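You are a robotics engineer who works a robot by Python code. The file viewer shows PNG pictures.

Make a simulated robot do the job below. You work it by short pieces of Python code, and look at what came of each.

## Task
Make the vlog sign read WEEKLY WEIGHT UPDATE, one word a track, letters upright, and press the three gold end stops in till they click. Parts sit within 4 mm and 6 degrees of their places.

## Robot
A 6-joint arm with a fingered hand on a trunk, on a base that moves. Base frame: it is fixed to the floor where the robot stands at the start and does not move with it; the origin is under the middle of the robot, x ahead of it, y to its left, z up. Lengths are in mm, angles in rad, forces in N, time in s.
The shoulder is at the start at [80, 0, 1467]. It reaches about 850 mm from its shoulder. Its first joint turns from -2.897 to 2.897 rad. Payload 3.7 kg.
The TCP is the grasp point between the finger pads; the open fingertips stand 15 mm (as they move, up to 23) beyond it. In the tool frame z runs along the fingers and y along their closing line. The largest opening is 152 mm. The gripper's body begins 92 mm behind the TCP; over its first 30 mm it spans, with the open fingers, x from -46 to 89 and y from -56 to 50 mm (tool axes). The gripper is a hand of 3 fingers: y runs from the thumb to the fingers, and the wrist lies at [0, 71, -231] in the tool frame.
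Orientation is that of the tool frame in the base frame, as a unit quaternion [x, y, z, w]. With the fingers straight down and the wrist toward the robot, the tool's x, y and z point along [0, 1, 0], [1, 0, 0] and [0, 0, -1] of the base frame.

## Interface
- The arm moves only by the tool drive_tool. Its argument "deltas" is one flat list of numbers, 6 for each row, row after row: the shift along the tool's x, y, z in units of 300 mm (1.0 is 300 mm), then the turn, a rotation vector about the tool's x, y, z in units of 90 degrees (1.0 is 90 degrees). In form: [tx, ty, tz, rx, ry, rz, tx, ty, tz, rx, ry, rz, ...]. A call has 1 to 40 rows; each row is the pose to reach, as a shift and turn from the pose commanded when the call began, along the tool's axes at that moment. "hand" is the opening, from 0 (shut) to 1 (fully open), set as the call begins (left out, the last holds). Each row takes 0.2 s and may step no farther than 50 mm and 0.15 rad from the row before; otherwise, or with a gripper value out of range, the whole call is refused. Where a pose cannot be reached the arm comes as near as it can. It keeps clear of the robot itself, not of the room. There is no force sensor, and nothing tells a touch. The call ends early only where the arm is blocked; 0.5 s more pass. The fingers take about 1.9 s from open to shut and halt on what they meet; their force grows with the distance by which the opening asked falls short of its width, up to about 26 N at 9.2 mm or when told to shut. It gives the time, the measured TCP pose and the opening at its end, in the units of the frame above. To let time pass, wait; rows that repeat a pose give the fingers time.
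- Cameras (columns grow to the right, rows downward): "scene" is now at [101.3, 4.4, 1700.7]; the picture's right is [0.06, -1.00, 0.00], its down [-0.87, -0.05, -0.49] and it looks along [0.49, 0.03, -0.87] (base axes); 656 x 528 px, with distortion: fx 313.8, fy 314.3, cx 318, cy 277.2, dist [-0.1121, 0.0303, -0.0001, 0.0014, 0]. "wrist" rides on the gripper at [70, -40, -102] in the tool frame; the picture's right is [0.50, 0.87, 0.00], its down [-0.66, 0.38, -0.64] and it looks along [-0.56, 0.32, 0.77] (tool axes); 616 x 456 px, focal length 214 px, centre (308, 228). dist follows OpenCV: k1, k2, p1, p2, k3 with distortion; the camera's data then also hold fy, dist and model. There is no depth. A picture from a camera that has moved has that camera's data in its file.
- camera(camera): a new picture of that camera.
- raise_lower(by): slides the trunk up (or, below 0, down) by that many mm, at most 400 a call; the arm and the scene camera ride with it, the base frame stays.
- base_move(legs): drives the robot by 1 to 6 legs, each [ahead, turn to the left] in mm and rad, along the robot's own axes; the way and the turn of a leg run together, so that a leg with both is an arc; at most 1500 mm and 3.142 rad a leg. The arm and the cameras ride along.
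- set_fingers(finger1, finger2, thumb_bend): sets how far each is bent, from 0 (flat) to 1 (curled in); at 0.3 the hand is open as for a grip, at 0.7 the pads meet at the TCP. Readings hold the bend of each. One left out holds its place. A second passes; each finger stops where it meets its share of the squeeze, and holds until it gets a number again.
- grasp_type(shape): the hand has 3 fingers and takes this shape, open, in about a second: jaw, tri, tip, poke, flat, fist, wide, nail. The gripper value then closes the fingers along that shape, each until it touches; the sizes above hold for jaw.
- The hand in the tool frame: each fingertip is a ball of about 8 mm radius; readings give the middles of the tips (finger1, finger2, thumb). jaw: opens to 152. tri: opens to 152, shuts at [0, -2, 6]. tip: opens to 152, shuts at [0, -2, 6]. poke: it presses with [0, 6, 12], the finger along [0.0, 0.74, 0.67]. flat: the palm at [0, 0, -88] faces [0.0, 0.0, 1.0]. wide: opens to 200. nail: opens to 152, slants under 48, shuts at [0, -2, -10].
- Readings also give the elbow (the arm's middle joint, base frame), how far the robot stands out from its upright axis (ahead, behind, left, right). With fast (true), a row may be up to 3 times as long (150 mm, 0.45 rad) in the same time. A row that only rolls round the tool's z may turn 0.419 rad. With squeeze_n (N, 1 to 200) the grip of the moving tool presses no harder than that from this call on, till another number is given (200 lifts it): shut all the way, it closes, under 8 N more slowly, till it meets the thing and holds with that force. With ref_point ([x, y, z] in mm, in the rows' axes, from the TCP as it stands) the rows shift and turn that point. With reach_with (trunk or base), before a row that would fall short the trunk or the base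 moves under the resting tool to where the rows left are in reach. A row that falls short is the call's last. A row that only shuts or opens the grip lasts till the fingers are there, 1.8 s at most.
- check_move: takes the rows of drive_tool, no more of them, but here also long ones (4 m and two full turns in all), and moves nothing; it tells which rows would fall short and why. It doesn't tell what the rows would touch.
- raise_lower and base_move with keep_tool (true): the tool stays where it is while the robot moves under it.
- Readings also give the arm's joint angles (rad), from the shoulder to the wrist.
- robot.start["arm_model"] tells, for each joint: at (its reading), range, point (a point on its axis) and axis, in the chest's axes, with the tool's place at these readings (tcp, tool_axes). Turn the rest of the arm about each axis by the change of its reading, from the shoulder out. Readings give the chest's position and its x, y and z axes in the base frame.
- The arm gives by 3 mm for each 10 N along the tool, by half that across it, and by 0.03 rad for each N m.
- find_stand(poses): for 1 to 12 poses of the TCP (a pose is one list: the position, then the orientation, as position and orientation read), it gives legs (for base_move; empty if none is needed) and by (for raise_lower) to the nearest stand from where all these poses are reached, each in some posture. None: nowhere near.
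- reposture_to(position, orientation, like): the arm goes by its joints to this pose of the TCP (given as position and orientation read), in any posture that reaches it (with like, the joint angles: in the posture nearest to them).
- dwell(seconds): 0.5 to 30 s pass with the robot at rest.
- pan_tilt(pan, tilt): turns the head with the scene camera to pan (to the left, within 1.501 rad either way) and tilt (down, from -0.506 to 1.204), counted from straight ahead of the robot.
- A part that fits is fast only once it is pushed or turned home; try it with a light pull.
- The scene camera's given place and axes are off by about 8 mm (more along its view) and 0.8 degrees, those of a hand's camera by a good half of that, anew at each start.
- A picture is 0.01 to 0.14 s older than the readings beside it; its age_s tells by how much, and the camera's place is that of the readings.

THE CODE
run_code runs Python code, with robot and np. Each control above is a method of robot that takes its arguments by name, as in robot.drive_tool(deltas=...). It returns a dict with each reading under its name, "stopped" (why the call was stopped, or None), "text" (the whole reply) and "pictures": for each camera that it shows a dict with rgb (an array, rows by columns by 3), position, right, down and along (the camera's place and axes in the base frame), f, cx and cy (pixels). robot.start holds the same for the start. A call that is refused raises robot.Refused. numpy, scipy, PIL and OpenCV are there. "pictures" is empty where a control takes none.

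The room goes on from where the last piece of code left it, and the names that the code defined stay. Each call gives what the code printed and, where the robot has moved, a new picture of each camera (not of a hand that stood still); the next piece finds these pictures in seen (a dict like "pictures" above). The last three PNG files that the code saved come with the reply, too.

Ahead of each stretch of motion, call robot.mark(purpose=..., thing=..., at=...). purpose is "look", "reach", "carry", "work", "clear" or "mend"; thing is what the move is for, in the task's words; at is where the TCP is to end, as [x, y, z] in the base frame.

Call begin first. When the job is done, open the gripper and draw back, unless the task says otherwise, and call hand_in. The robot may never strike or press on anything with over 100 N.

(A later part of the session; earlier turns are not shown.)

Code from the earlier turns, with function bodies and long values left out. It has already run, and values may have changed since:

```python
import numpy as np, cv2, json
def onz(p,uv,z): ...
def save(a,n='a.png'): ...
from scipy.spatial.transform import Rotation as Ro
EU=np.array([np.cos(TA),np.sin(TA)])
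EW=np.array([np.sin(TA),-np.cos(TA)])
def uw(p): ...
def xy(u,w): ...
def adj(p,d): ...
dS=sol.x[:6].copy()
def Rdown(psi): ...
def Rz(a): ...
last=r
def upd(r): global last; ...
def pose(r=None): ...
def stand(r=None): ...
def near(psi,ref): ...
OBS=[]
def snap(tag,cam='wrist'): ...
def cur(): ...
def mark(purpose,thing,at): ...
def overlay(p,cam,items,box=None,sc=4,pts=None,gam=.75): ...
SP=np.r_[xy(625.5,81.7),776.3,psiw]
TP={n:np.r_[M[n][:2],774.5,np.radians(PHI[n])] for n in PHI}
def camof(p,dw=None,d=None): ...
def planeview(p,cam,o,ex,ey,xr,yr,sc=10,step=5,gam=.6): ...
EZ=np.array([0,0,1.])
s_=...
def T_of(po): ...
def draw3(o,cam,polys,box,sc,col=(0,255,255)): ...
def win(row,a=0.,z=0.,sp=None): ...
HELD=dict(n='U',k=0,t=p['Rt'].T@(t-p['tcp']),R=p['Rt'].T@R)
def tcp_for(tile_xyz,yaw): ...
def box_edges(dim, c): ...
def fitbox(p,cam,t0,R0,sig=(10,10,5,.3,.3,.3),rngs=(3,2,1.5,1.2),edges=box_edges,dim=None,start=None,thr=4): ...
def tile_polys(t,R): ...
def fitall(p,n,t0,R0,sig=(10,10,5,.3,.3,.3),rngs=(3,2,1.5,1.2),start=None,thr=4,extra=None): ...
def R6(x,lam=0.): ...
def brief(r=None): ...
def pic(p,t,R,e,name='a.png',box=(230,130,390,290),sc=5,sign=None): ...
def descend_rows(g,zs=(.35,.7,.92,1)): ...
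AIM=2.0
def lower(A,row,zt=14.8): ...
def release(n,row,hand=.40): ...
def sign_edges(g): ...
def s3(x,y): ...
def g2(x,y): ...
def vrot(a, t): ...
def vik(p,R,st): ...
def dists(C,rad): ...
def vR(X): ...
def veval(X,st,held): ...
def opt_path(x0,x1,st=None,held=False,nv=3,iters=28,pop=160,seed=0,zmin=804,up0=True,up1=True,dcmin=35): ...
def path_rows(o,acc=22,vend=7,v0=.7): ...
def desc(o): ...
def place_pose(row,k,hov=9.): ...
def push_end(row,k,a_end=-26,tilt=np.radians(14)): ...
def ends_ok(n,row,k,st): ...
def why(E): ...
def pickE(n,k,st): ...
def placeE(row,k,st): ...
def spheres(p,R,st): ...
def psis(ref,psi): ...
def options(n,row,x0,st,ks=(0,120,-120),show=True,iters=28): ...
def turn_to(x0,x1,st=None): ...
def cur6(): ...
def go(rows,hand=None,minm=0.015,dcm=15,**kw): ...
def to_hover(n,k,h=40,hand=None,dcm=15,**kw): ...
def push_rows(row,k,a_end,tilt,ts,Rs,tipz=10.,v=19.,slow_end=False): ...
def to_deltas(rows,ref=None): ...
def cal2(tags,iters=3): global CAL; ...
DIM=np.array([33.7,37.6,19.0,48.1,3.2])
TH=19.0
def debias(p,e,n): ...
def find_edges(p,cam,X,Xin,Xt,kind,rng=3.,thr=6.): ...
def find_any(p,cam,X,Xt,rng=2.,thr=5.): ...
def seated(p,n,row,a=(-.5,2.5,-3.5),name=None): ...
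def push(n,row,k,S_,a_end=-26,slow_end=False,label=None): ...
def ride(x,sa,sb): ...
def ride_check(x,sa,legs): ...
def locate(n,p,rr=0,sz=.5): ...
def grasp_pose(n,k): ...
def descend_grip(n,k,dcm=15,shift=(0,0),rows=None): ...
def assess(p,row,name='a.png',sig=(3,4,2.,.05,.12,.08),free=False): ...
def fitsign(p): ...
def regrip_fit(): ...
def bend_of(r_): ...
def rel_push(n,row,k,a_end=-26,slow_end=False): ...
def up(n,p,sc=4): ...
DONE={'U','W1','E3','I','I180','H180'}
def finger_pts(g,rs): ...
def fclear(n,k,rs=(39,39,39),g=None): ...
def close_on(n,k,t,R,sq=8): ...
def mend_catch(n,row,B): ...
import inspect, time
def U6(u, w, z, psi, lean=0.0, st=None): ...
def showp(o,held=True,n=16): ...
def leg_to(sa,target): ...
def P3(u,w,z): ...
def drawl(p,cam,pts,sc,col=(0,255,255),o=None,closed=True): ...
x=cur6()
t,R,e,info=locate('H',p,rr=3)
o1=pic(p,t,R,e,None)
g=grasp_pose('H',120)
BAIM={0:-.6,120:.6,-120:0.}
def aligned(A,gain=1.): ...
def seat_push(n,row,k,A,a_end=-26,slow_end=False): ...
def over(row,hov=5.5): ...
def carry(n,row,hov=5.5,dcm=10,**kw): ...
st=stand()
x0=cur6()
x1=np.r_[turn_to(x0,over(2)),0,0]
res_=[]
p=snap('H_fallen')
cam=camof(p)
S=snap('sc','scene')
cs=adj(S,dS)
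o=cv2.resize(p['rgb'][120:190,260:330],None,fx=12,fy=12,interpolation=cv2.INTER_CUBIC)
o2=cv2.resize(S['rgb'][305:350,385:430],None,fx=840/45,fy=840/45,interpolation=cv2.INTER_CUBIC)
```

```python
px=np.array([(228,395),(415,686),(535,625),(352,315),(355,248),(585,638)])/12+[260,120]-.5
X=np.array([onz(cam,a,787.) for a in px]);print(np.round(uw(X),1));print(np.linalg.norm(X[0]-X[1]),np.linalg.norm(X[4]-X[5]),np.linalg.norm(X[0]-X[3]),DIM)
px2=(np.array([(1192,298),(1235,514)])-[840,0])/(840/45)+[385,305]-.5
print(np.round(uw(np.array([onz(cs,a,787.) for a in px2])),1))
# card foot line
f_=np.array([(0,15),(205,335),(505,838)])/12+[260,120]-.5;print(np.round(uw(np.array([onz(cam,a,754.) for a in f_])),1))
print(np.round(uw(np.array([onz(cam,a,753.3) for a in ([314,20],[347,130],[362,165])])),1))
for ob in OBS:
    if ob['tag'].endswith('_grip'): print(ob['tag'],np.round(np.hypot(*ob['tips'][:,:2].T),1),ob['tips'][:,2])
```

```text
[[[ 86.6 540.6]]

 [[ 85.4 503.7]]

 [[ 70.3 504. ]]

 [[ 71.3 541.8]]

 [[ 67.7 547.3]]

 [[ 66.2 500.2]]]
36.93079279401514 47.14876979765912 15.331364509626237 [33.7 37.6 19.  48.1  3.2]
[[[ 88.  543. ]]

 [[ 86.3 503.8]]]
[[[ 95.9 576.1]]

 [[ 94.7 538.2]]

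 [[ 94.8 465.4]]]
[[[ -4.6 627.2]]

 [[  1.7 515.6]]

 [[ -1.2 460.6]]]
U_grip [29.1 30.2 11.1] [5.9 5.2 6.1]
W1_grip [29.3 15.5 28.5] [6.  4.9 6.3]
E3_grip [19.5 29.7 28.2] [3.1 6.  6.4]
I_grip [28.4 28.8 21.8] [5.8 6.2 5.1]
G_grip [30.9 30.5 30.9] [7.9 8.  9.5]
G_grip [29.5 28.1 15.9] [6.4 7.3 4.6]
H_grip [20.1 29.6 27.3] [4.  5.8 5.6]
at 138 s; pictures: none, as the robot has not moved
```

```python
for i,ob in enumerate(OBS):
    tg=ob['tag']
    if any(s in tg for s in ('grip','over','held','_in','down','lift')): print(i,tg,np.round(np.hypot(*ob['tips'][:,:2].T),1),ob['tips'][:,2],np.round(ob['tcp'][2],1))
ims=[]
for n in ('U','W1','E3','I','G'):
    a=[ob for ob in OBS if ob['tag']==n+'_grip'][-1];b=[ob for ob in OBS if ob['tag'].startswith(n+'_over')]
    b=b[0] if b else a
    ims.append(np.vstack([cv2.resize((255*(x['rgb'][155:285,235:365]/255.)**.6).astype(np.uint8),None,fx=3,fy=3,interpolation=cv2.INTER_CUBIC) for x in (a,b)]))
save(np.hstack(ims),'a.png')
```

```text
3 U_hover [46.  46.7 45.9] [5.6 6.3 5.8] 839.1
4 U_down [40.4 39.4 39.5] [6.7 6.4 5.8] 772.6
5 U_grip [29.1 30.2 11.1] [5.9 5.2 6.1] 772.9
6 U_over [26.9 26.8  7.1] [5.5 5.6 2.6] 807.2
7 U_in [26.9 26.8  7.1] [5.5 5.6 2.6] 788.8
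10 W1_hover [39.1 23.9 39.7] [6.  6.9 5.6] 813.8
11 W1_down [39.1 20.6 39.7] [6.  6.1 5.6] 773.1
12 W1_grip [29.3 15.5 28.5] [6.  4.9 6.3] 773.2
13 W1_over [29.3 15.1 29.2] [6.  5.9 4.8] 802.8
14 W1_in [29.9 15.6 28.1] [6.3 5.1 5.8] 790.1
17 E3_hover [38.7 38.8 38.1] [6.  6.2 6.9] 814.9
18 E3_down [38.7 38.8 38.1] [6.  6.2 6.9] 774.3
19 E3_grip [19.5 29.7 28.2] [3.1 6.  6.4] 774.7
20 E3_over [19.5 29.7 28.2] [3.1 6.  6.4] 805.5
21 E3_in [19.5 28.7 28.8] [3.1 5.2 7.3] 791.3
22 E3_in2 [19.5 28.7 28.8] [3.1 5.8 7.3] 792.1
23 E3_in3 [19.5 30.1 28.1] [3.1 6.3 6.3] 792.7
27 I_hover [38.3 38.3 39.6] [5.5 5.5 6. ] 812.8
28 I_down [38.3 38.3 39.6] [5.5 5.5 6. ] 772.6
29 I_grip [28.4 28.8 21.8] [5.8 6.2 5.1] 772.6
30 I_held [28.4 28.8 21.8] [5.8 6.2 5.1] 772.6
31 I_held [29.5 29.5 18.3] [6.4 5.6 5.5] 772.7
32 I_over [29.1 29.5 18.3] [5.3 5.6 5.5] 799.8
33 I_over [29.1 29.5 18.3] [5.3 5.6 5.5] 797.9
34 I_in [29.1 29.5 18.3] [5.3 5.6 5.5] 790.9
37 G_hover [39.6 37.9 39. ] [5.7 7.5 5.8] 814.1
38 G_down [39.6 37.9 39. ] [5.7 7.5 5.8] 772.5
39 G_grip [30.9 30.5 30.9] [7.9 8.  9.5] 772.3
40 G_grip [29.5 28.1 15.9] [6.4 7.3 4.6] 772.3
41 G_over [28.5 28.1 16. ] [6.1 7.3 5. ] 799.6
42 G_in [28.3 27.4 16. ] [5.8 5.6 5. ] 792.0
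43 G_in [28.3 27.4 16.9] [5.8 5.6 5. ] 791.2
47 H_hover [38.9 40.2 39.2] [5.8 6.1 6.9] 794.5
48 H_down [38.9 40.2 39.2] [5.8 6.1 6.9] 772.7
49 H_grip [20.1 29.6 27.3] [4.  5.8 5.6] 772.7
50 H_held [18.  18.4 19. ] [6.  6.1 5.9] 943.6
at 138 s; pictures: a.png
```

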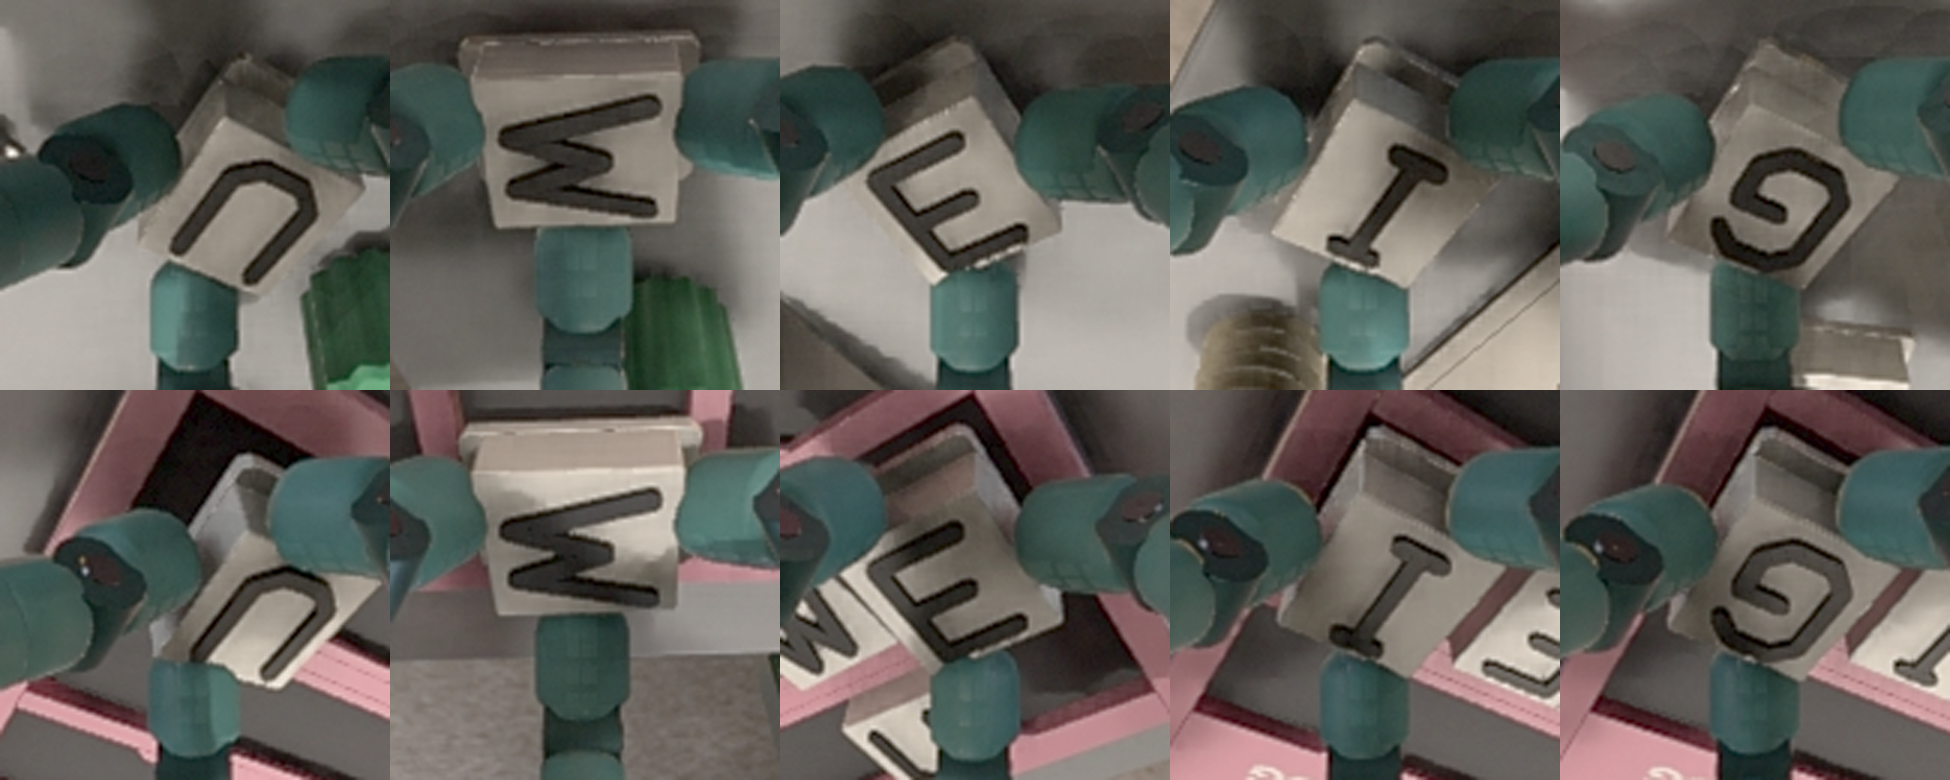

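```python
pa=[ob for ob in OBS if ob['tag']=='H_high'][0];pb=OBS[-1]
o=[]
for q_ in (pa,pb):
    o.append(planeview(q_,camof(q_),P3(90,330,754),np.r_[EU,0],-np.r_[EW,0],(-40,40),(-40,60),sc=7,step=10))
save(np.hstack(o),'a.png')
PH=np.radians(171.2);nrm=-np.array([np.cos(PH),np.sin(PH),0]);face=P3(86.2,522.4,753.3)
def tip_tcp(n_,z): return np.r_[face+nrm*(n_-7)+[0,0,z+6],PH+np.radians(120)-2*np.pi,0,0]
TP['Hn']=np.r_[(face-nrm*(19+16.85))[:2],772.5,PH]
for z in (1330,1340,1350,1360,1375,1390):
    st=stand()[:3]+[z];out=[]
    for g in (tip_tcp(14,55),tip_tcp(10.5,30),tip_tcp(-14,40),np.r_[grasp_pose('Hn',120)+[0,0,20,0],0,0],np.r_[grasp_pose('Hn',120),0,0]):
        C,rad,D,q=spheres(g[:3],R6(g),st);out.append((round(D),round(dists(C[17:],rad[17:])),round(dists(C[12:17],rad[12:17]))))
    print(z,out)
```

```text
1330 [(552, 1, 27), (567, 4, 20), (576, 20, 46), (592, 45, 65), (603, 61, 55)]
1340 [(557, 8, 27), (573, 12, 20), (581, 29, 46), (597, 59, 65), (608, 96, 55)]
1350 [(563, 16, 27), (579, 21, 20), (587, 40, 46), (603, 77, 65), (614, 100, 55)]
1360 [(568, 25, 27), (584, 32, 20), (592, 53, 46), (608, 113, 65), (619, 105, 55)]
1375 [(577, 40, 27), (593, 52, 20), (601, 78, 46), (616, 120, 65), (628, 112, 55)]
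1390 [(585, 58, 27), (602, 79, 20), (609, 118, 46), (625, 126, 65), (637, 116, 55)]
at 138 s; pictures: a.png
```

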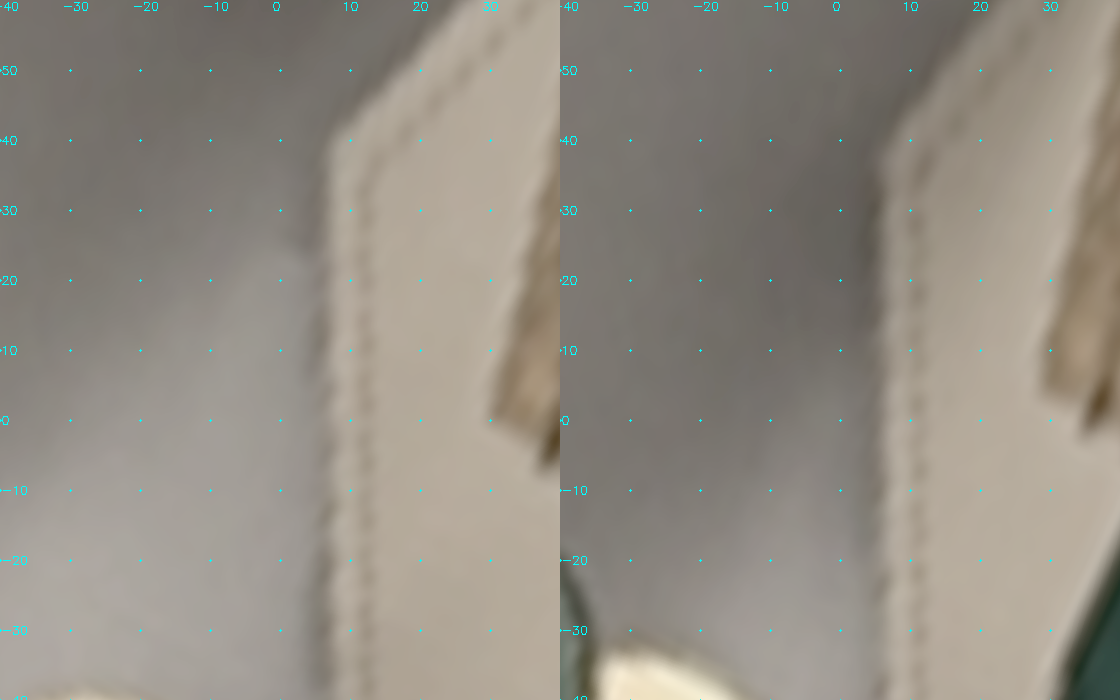

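```python
mark("mend","letter H",tip_tcp(10.5,30))
upd(robot.set_fingers(finger1=bend_of(60),finger2=bend_of(14),thumb_bend=bend_of(14)));brief()
ZT=1373.;dz=stand()[3]-ZT;x0=cur6();g1=tip_tcp(14,50)+[0,0,dz,0,0,0]
rows=np.array([x0+(g1-x0)*f for f in (.3,.7,.93,1)]);rows=np.c_[rows[:,:3],Ro.from_matrix(vR(rows)).as_rotvec()];go(rows)
upd(robot.raise_lower(by=-float(dz)));brief();print(last['stopped'])
p=snap('H_side');cam=camof(p)
def stand_polys(c,ph):
    # tile standing on its leading end; c = middle of the letter face's foot
    nr=-np.array([np.cos(ph),np.sin(ph),0]);b=np.cross(EZ,nr);top=c+[0,0,33.7]
    pl=[(0,18.8),(0,-18.8),(-15.8,-18.8),(-15.8,-24),(-19,-24),(-19,24),(-15.8,24),(-15.8,18.8)]
    return [np.array([top+nr*a+b*b_ for a,b_ in pl]),np.array([c+nr*a+b*b_ for a,b_ in pl])]
box=(200,110,400,300);o=overlay(p,cam,[],box,5,gam=.7);draw3(o,cam,stand_polys(face,PH),box,5);save(o,'a.png')
```

```text
t 139.0  uwz [ 54.  546.6] 943.9 psi -67.7 tilt 0.2 tips [[29.4, 17.2, 7.5], [-13.1, 7.7, 6.8], [0.0, -16.1, 6.1]] chest [792.1, 314.4, 1475.1]
rows 4 D 592 mq 0.75 dq 0.11 card 41 | t 140.3  uwz [ 93.3 521. ] 913.0 psi -68.9 tilt 0.4 tips [[45.5, 26.3, 6.9], [-13.1, 7.7, 6.8], [0.0, -16.1, 6.1]] chest [792.0, 314.4, 1475.1]
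   miss [0.3 1.1 1.6] [-0.05 -0.36 -0.11]
t 142.0  uwz [ 92.  521.8] 812.0 psi -68.9 tilt 0.4 tips [[52.7, 30.1, 6.3], [-13.1, 7.7, 6.8], [0.0, -16.1, 6.1]] chest [791.5, 316.2, 1376.2]
None
at 142 s; pictures: scene, wrist, a.png
```

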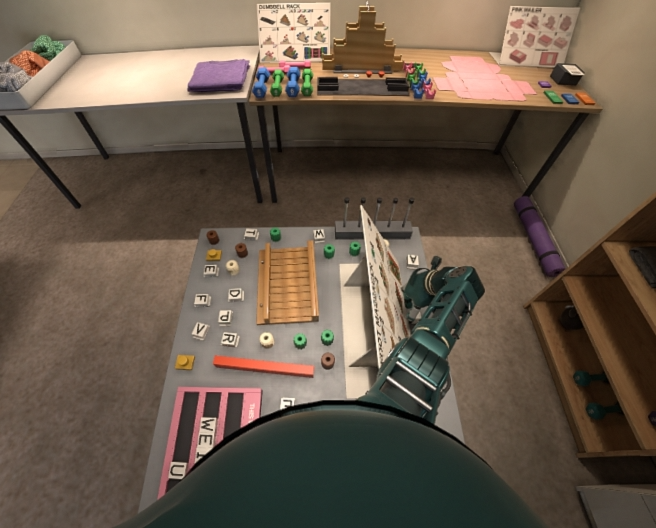

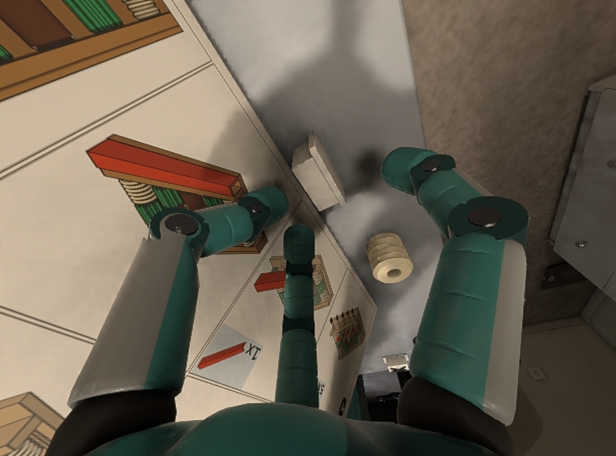

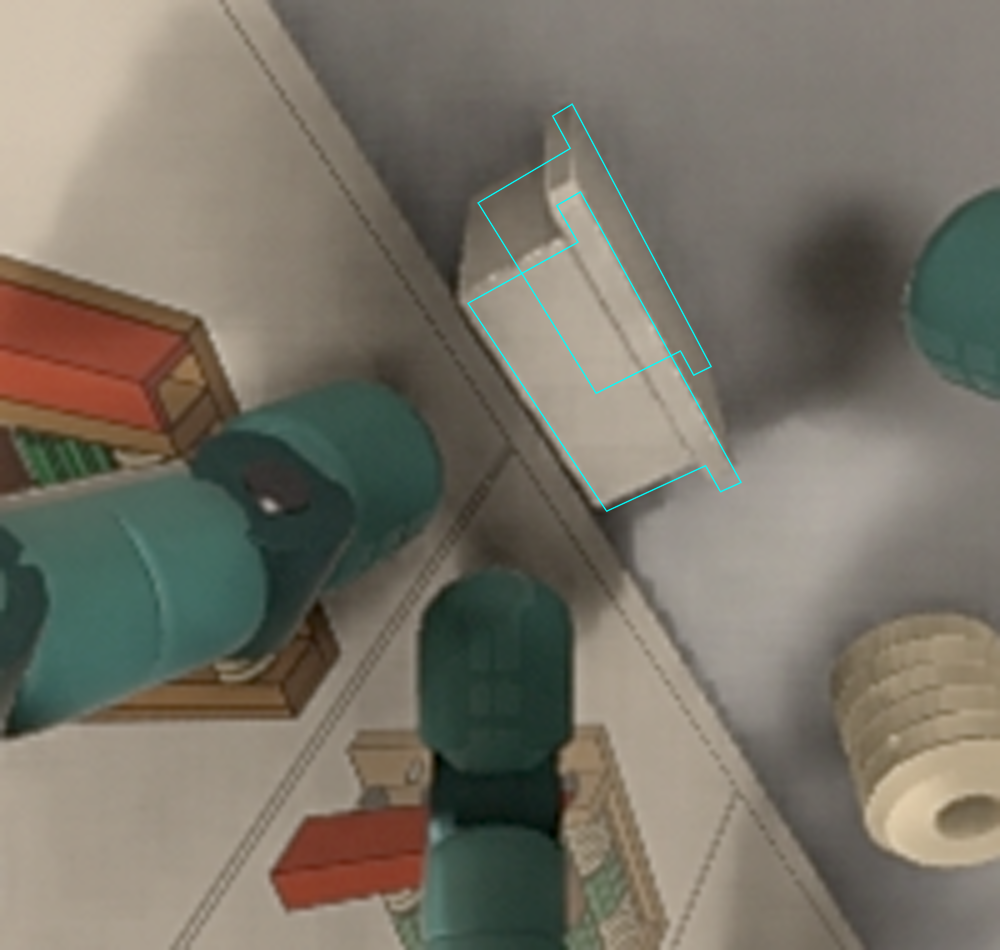

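```python
face=P3(87.2,522.6,753.3)
def tip_tcp(n_,z): return np.r_[face+nrm*(n_-7.8)+[0,0,z+6.4],PH+np.radians(120)-2*np.pi,0,0]
W=[(12.5,44),(10.8,35),(10,30.3),(8,30.8)]
r0=np.hypot(27,31);a0=np.arctan2(27,31)
for d in (7,14,22,30,38,47): W.append((-19+(r0+.3)*np.sin(a0-np.radians(d)),(r0+.3)*np.cos(a0-np.radians(d))))
W+=[(-29,46),(-33,56)]
X=np.array([tip_tcp(*w_) for w_ in W]);print(np.round(W,1).tolist())
rows=np.c_[X[:,:3],Ro.from_matrix(vR(X)).as_rotvec()]
print([(round(spheres(x[:3],R6(x),stand())[2]),round(dists(*[a[12:] for a in spheres(x[:3],R6(x),stand())[:2]]))) for x in X])
mark("mend","letter H",X[-1]);go(rows,dcm=-15)
p=snap('H_tipped')
```

```text
[[12.5, 44.0], [10.8, 35.0], [10.0, 30.3], [8.0, 30.8], [4.2, 34.3], [-0.2, 36.9], [-5.5, 39.1], [-11.1, 40.6], [-16.8, 41.4], [-23.3, 41.2], [-29.0, 46.0], [-33.0, 56.0]]
[(585, 23), (591, 21), (594, 20), (595, 22), (595, 27), (596, 32), (597, 38), (600, 43), (602, 49), (606, 55), (607, 62), (603, 69)]
rows 12 D 607 mq 0.79 dq 0.14 card -10 | Traceback (most recent call last):
  File "code101", line 10, in <module>
    mark("mend","letter H",X[-1]);go(rows,dcm=-15)
                                  ~~^^^^^^^^^^^^^^
  File "code55", line 14, in go
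    assert D.max()<606 and mq>minm and dq<.5 and dc>dcm and t.startswith('every row'),t
           ^^^^^^^^^^^^^^^^^^^^^^^^^^^^^^^^^^^^^^^^^^^^^^^^^^^^^^^^^^^^^^^^^^^^^^^^^^
AssertionError: every row is in reach
fingertips at the last pose, as now bent (base frame): [[330.0, -118.0, 809.0], [400.0, -115.0, 809.0], [396.0, -142.0, 809.0]]
at 142 s; pictures: scene, wrist
```

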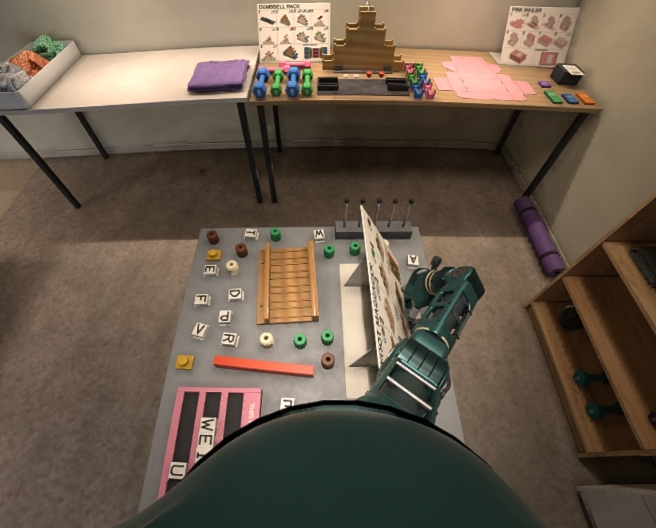

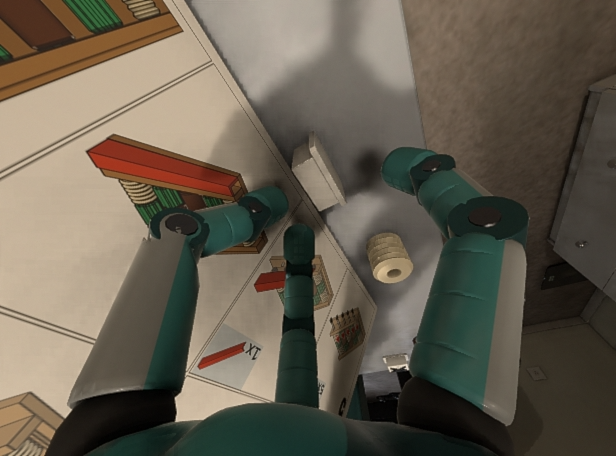

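```python
W=W[:9]+[(-20,49),(-22,60)]
X=np.array([tip_tcp(*w_) for w_ in W]);rows=np.c_[X[:,:3],Ro.from_matrix(vR(X)).as_rotvec()]
mark("mend","letter H",X[-1]);go(rows,dcm=-15)
p=snap('H_tipped')
```

```text
rows 11 D 602 mq 0.78 dq 0.09 card -10 | t 144.6  uwz [ 59. 523.] 819.0 psi -69.0 tilt 0.3 tips [[52.7, 30.1, 6.3], [-13.1, 7.7, 6.8], [0.0, -16.1, 6.1]] chest [793.1, 313.8, 1373.4]
   miss [ 1.7  0.2 -0.7] [ 0.07  0.25 -0.22]
at 145 s; pictures: scene, wrist
```

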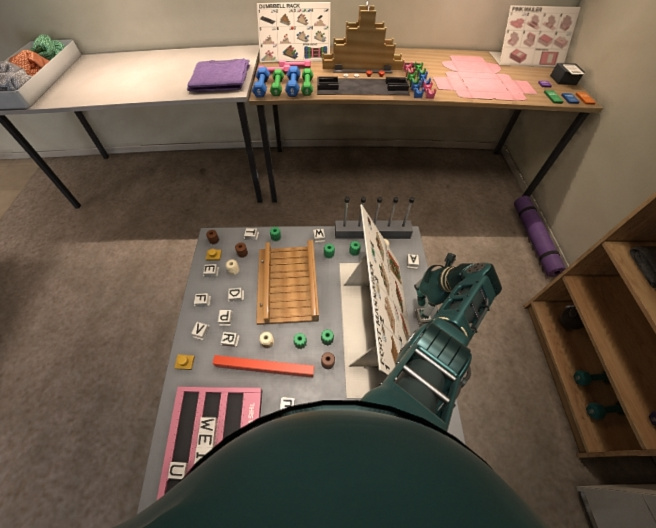

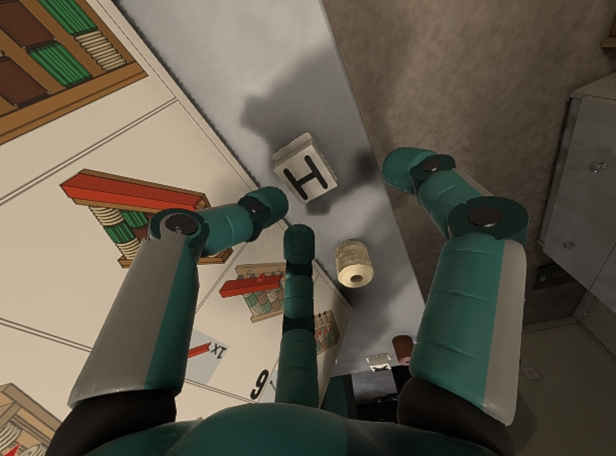

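```python
TP['H']=TP.pop('Hn');t,R,e,info=locate('H',p,rr=8);pic(p,t,R,e,'b.png');assert info['inl']>40
g=grasp_pose('H',120);s_=stand()
zs=[z for z in range(1290,1370) if vik(g[:3],Rdown(g[3]),s_[:3]+[z])[1]<597.5];ZT=float(max(zs));dz=s_[3]-ZT;print(ZT,dz)
x0=cur6();g1=np.r_[g+[0,0,20+dz,0],0,0];g1[3]=near(g1[3],x0[3])
rows=np.array([x0+(g1-x0)*f for f in (.3,.7,.93,1)]);rows=np.c_[rows[:,:3],Ro.from_matrix(vR(rows)).as_rotvec()]
mark("reach","letter H",g);go(rows,hand=.40)
x=cur6();cl=[round(dists(*spheres(x[:3]-[0,0,d],R6(x),stand()[:3]+[stand()[3]-d])[:2])) for d in np.linspace(0,dz,4)];print(cl);assert min(cl)>18
upd(robot.raise_lower(by=-float(dz)));brief();print(last['stopped'])
p=snap('H_hover');t,R,e,info=locate('H',p,rr=3);o1=pic(p,t,R,e,None);save(np.hstack([o1,cv2.resize(up('H',p),(800,800))]),'a.png')
```

```text
H uw [ 43.6 523.7] yaw 173.5 z 773.3 moved [-6.6  1.2] 2.3 33 41 0.13
Traceback (most recent call last):
  File "code103", line 1, in <module>
    TP['H']=TP.pop('Hn');t,R,e,info=locate('H',p,rr=8);pic(p,t,R,e,'b.png');assert info['inl']>40
                                                                                   ^^^^^^^^^^^^^^
AssertionError
at 145 s; pictures: b.png
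```

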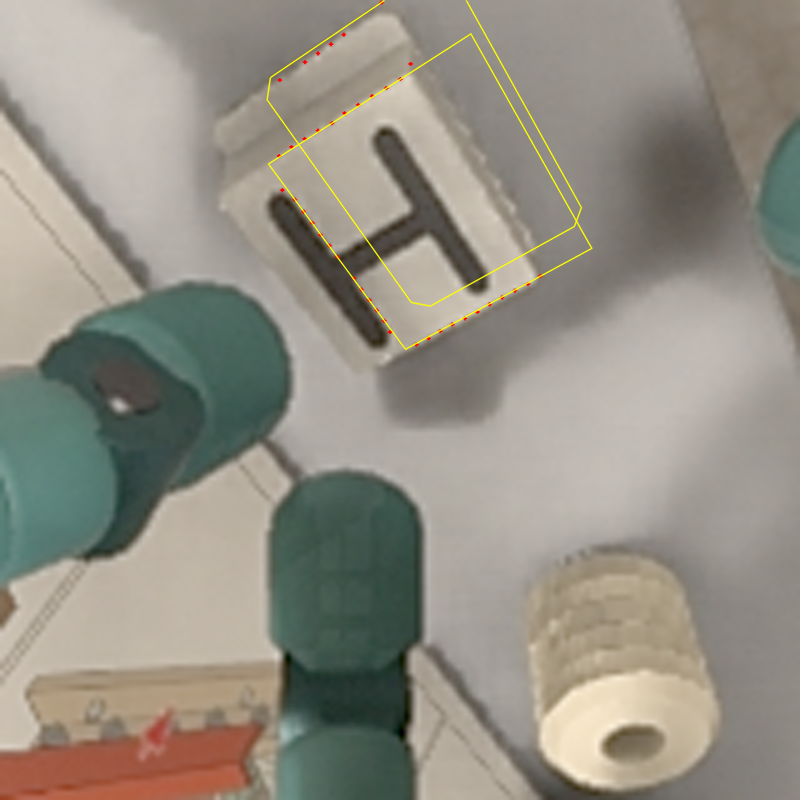

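```python
TP['H'][:2]=xy(52,523);t,R=T_of(TP['H']);t,R,info,e=fitall(p,'H',t,R,sig=(6,6,.5,.003,.003,.2));print(info,uw(t),t[2]);pic(p,t,R,e,'b.png');assert info['inl']>80
TP['H']=np.r_[t[:2],772.5,np.arctan2(R[1,0],R[0,0])]
g=grasp_pose('H',120);s_=stand()
zs=[z for z in range(1290,1370) if vik(g[:3],Rdown(g[3]),s_[:3]+[z])[1]<597.5];ZT=float(max(zs));dz=s_[3]-ZT;print(ZT,dz)
x0=cur6();g1=np.r_[g+[0,0,20+dz,0],0,0];g1[3]=near(g1[3],x0[3])
rows=np.array([x0+(g1-x0)*f for f in (.3,.7,.93,1)]);rows=np.c_[rows[:,:3],Ro.from_matrix(vR(rows)).as_rotvec()]
mark("reach","letter H",g);go(rows,hand=.40)
x=cur6();cl=[round(dists(*spheres(x[:3]-[0,0,d],R6(x),stand()[:3]+[stand()[3]-d])[:2])) for d in np.linspace(0,dz,4)];print(cl);assert min(cl)>18
upd(robot.raise_lower(by=-float(dz)));brief();print(last['stopped'])
p=snap('H_hover');t,R,e,info=locate('H',p);o1=pic(p,t,R,e,None);save(np.hstack([o1,cv2.resize(up('H',p),(800,800))]),'a.png')
```

```text
{'n': 153, 'inl': 97, 'of': 157, 'med': 0.25} [ 53.10738416 522.88626334] 773.1753181343587
1318.0 55.40000000000009
rows 4 D 590 mq 0.65 dq 0.05 card 38 | t 145.9  uwz [ 45.7 523.4] 847.6 psi -66.3 tilt 0.2 tips [[35.1, 19.9, 6.1], [-33.7, 19.1, 6.5], [0.2, -38.7, 5.9]] chest [792.9, 313.7, 1373.4]
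   miss [-0.9  0.1 -0.8] [-0.09 -0.14  0.  ]
[56, 47, 37, 28]
t 147.1  uwz [ 46.8 523.3] 792.0 psi -66.3 tilt 0.2 tips [[35.1, 19.9, 6.1], [-33.7, 19.1, 6.5], [0.2, -38.7, 5.9]] chest [792.2, 314.3, 1319.3]
None
   H uw [ 51.5 524.5] yaw 173.6 z 772.9 moved [-1.9 -1.3] -0.1 62 82 0.17
at 147 s; pictures: scene, wrist, b.png, a.png
```

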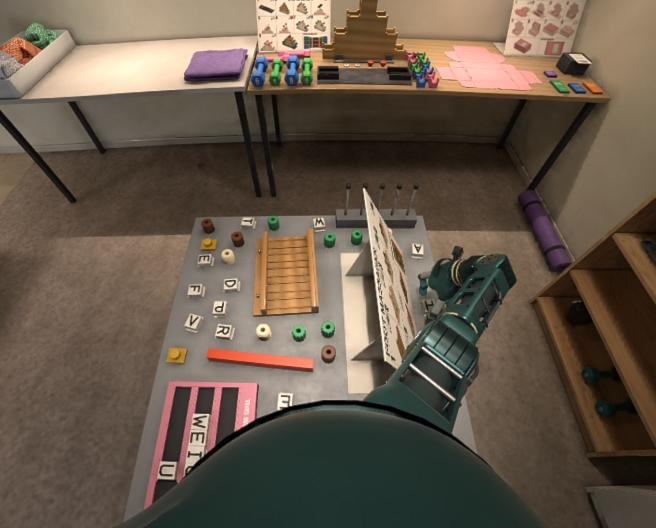

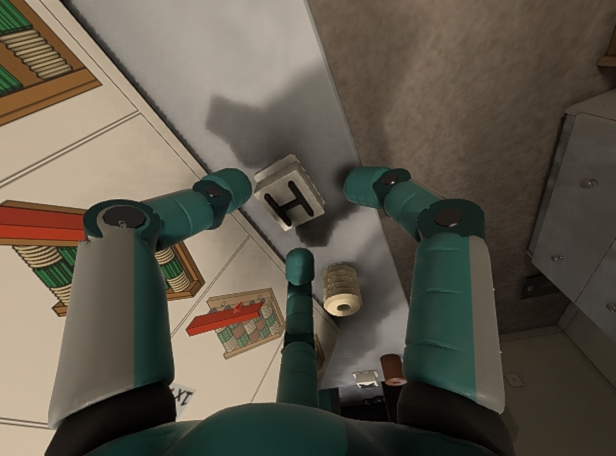

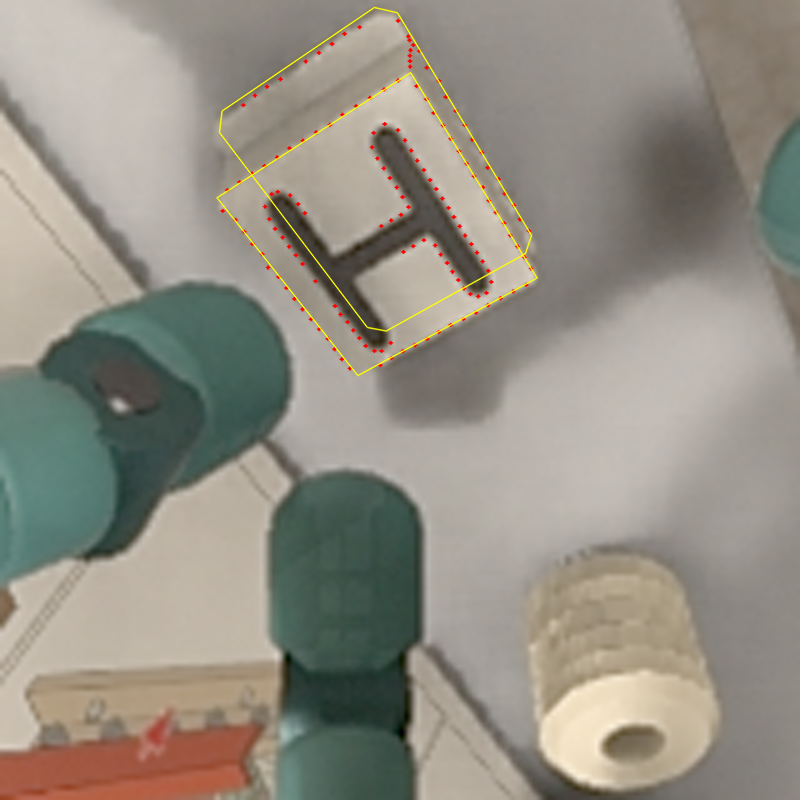

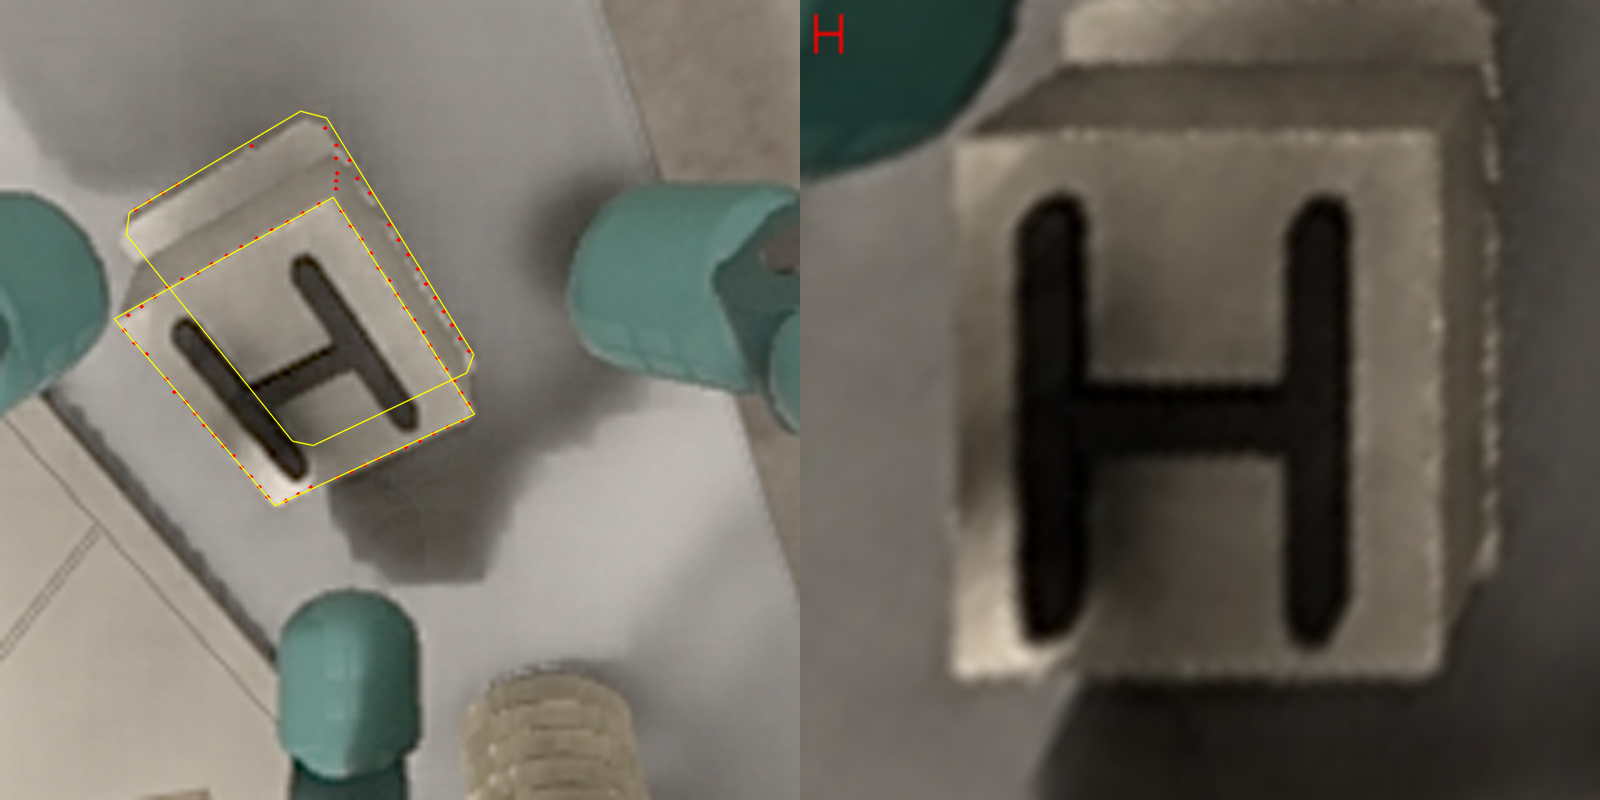

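```python
DOFF=8.3
g=grasp_pose('H',120);g[2]-=.3;descend_grip('H',120,dcm=10,rows=descend_rows(g,(.4,.82,1)))
print(last['bend'],last['grip_width'])
```

```text
rows 3 D 601 mq 0.71 dq 0.10 card 21 | t 148.1  uwz [ 42.1 526.4] 773.4 psi -66.2 tilt 0.2 tips [[35.1, 19.9, 6.1], [-33.7, 19.1, 6.5], [0.2, -38.7, 5.9]] chest [792.2, 314.2, 1319.3]
   miss [-1.4 -1.1  0.7] [-0.09 -0.14  0.17]
   H uw [ 51. 525.] yaw 173.8 z 773.9 moved [-0.6 -0.4] 0.2 65 81 0.13
   in hand: ahead 9.0 side 0.8 z -0.5 letter 50
t 149.2  uwz [ 42.2 524.7] 773.1 psi -66.5 tilt 0.3 tips [[15.9, 8.9, 4.2], [-25.5, 14.1, 6.6], [0.7, -27.6, 6.8]] chest [792.0, 314.1, 1319.3]
t 150.1  uwz [ 42.2 524.7] 773.5 psi -66.3 tilt 0.2 tips [[12.8, 8.6, 5.2], [-25.1, 15.0, 7.2], [0.7, -27.6, 6.8]] chest [792.2, 314.3, 1319.4]
held [-7.06 -4.54  0.25] ahead 8.4 moved [ 0.3 -0.6 -0.6] [-0.3  0.6 -0.4] {'n': 97, 'inl': 82, 'of': 144, 'med': 0.11} r [15.4 29.2 27.6] rc 14.1
[0.67, 0.59, 0.6] 23.1
at 150 s; pictures: scene, wrist, a.png
```

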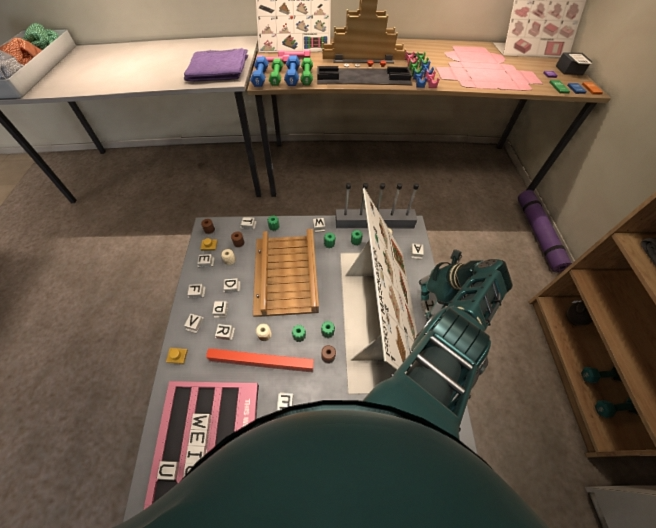

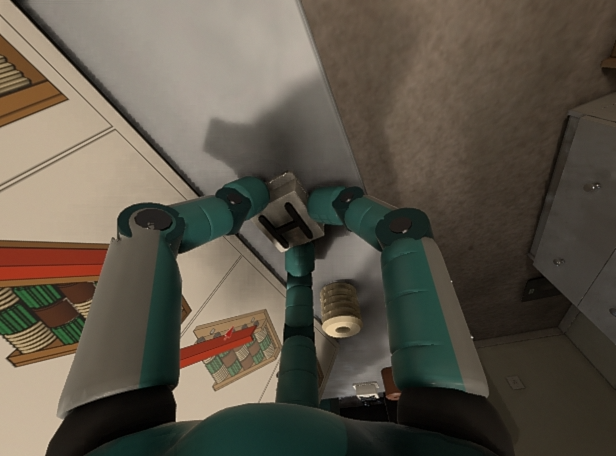

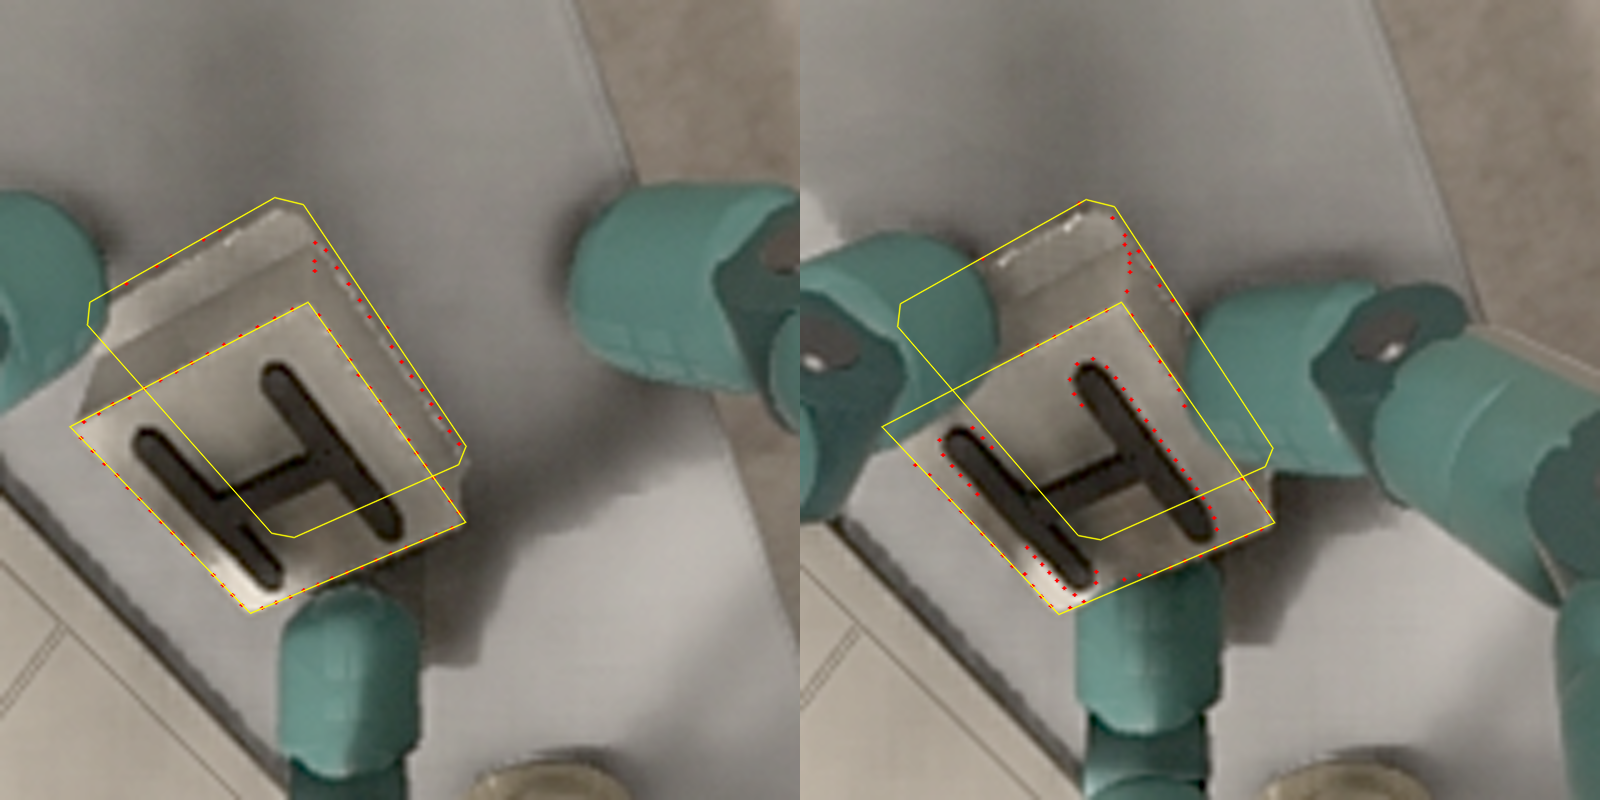

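```python
mark("carry","letter H",over(2)-[0,0,11,0])
upd(robot.raise_lower(by=12.));brief();print(last['bend'])
save(regrip_fit(),'a.png')
```

```text
t 150.9  uwz [ 42.  524.1] 785.0 psi -66.5 tilt 0.2 tips [[12.8, 8.6, 5.2], [-25.1, 15.0, 7.2], [0.7, -27.6, 6.8]] chest [792.3, 316.7, 1329.3]
[0.67, 0.59, 0.6]
held [-8.22 -3.12  1.04] [ 0.4  0.5 -0.2] {'n': 104, 'inl': 88, 'of': 144, 'med': 0.1}
at 151 s; pictures: scene, wrist, a.png
```

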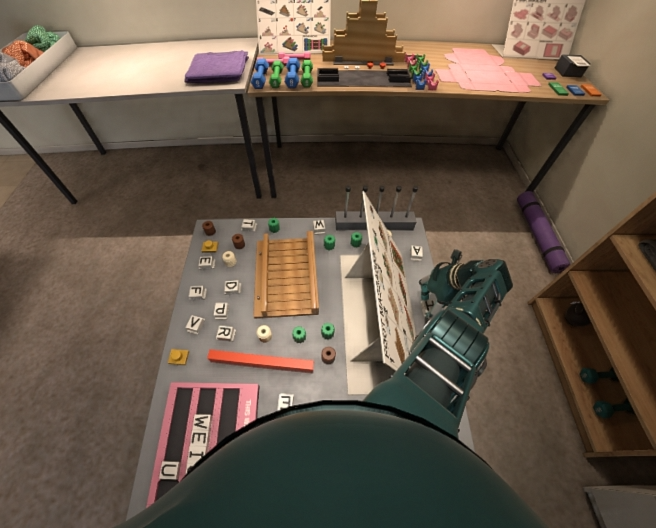

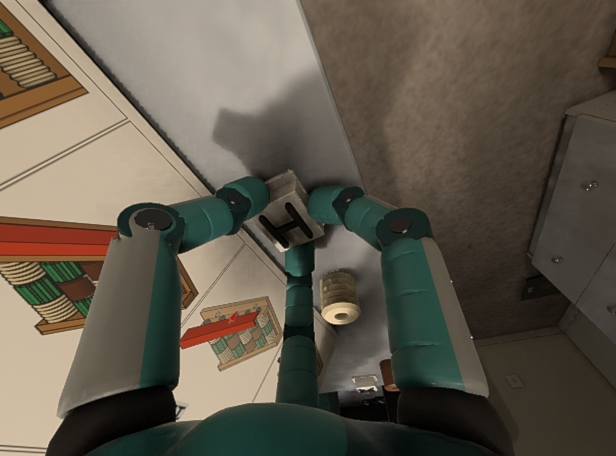

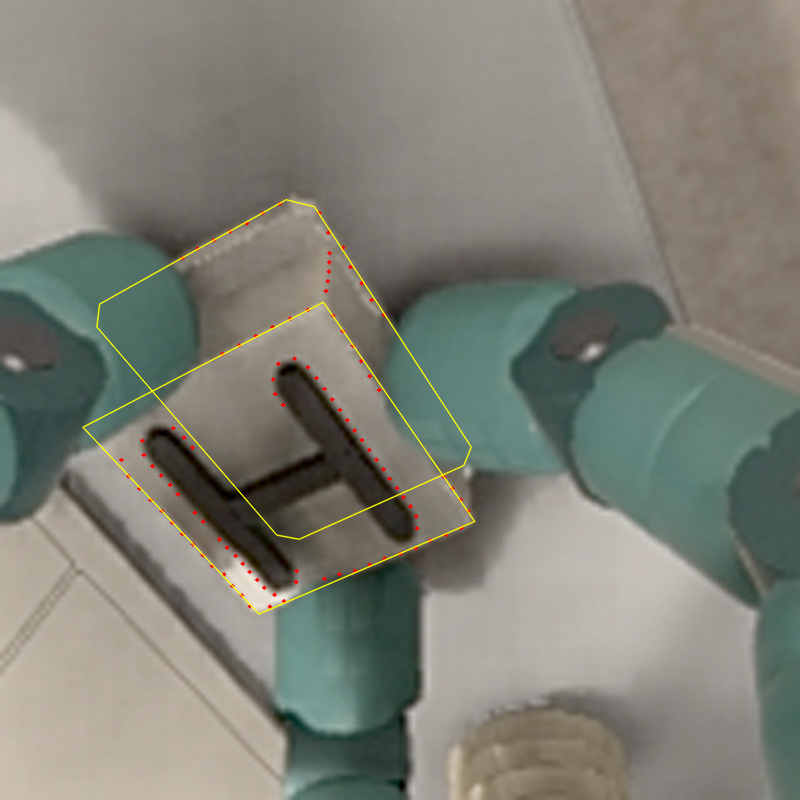

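```python
tl=last['trunk travel left (down, up)'];print(tl)
upd(robot.raise_lower(by=float(tl[1]-3)));brief();print(last['bend'])
save(regrip_fit(),'a.png')
```

```text
[-691.0, 149.0]
t 153.1  uwz [ 42.9 526.2] 931.3 psi -66.5 tilt 0.2 tips [[12.8, 8.6, 5.2], [-25.1, 15.0, 7.2], [0.7, -27.6, 6.8]] chest [791.6, 314.9, 1474.8]
[0.67, 0.59, 0.6]
held [-7.93 -3.52  0.5 ] [ 0.3 -0.6 -0.4] {'n': 111, 'inl': 95, 'of': 144, 'med': 0.13}
at 153 s; pictures: scene, wrist, a.png
```

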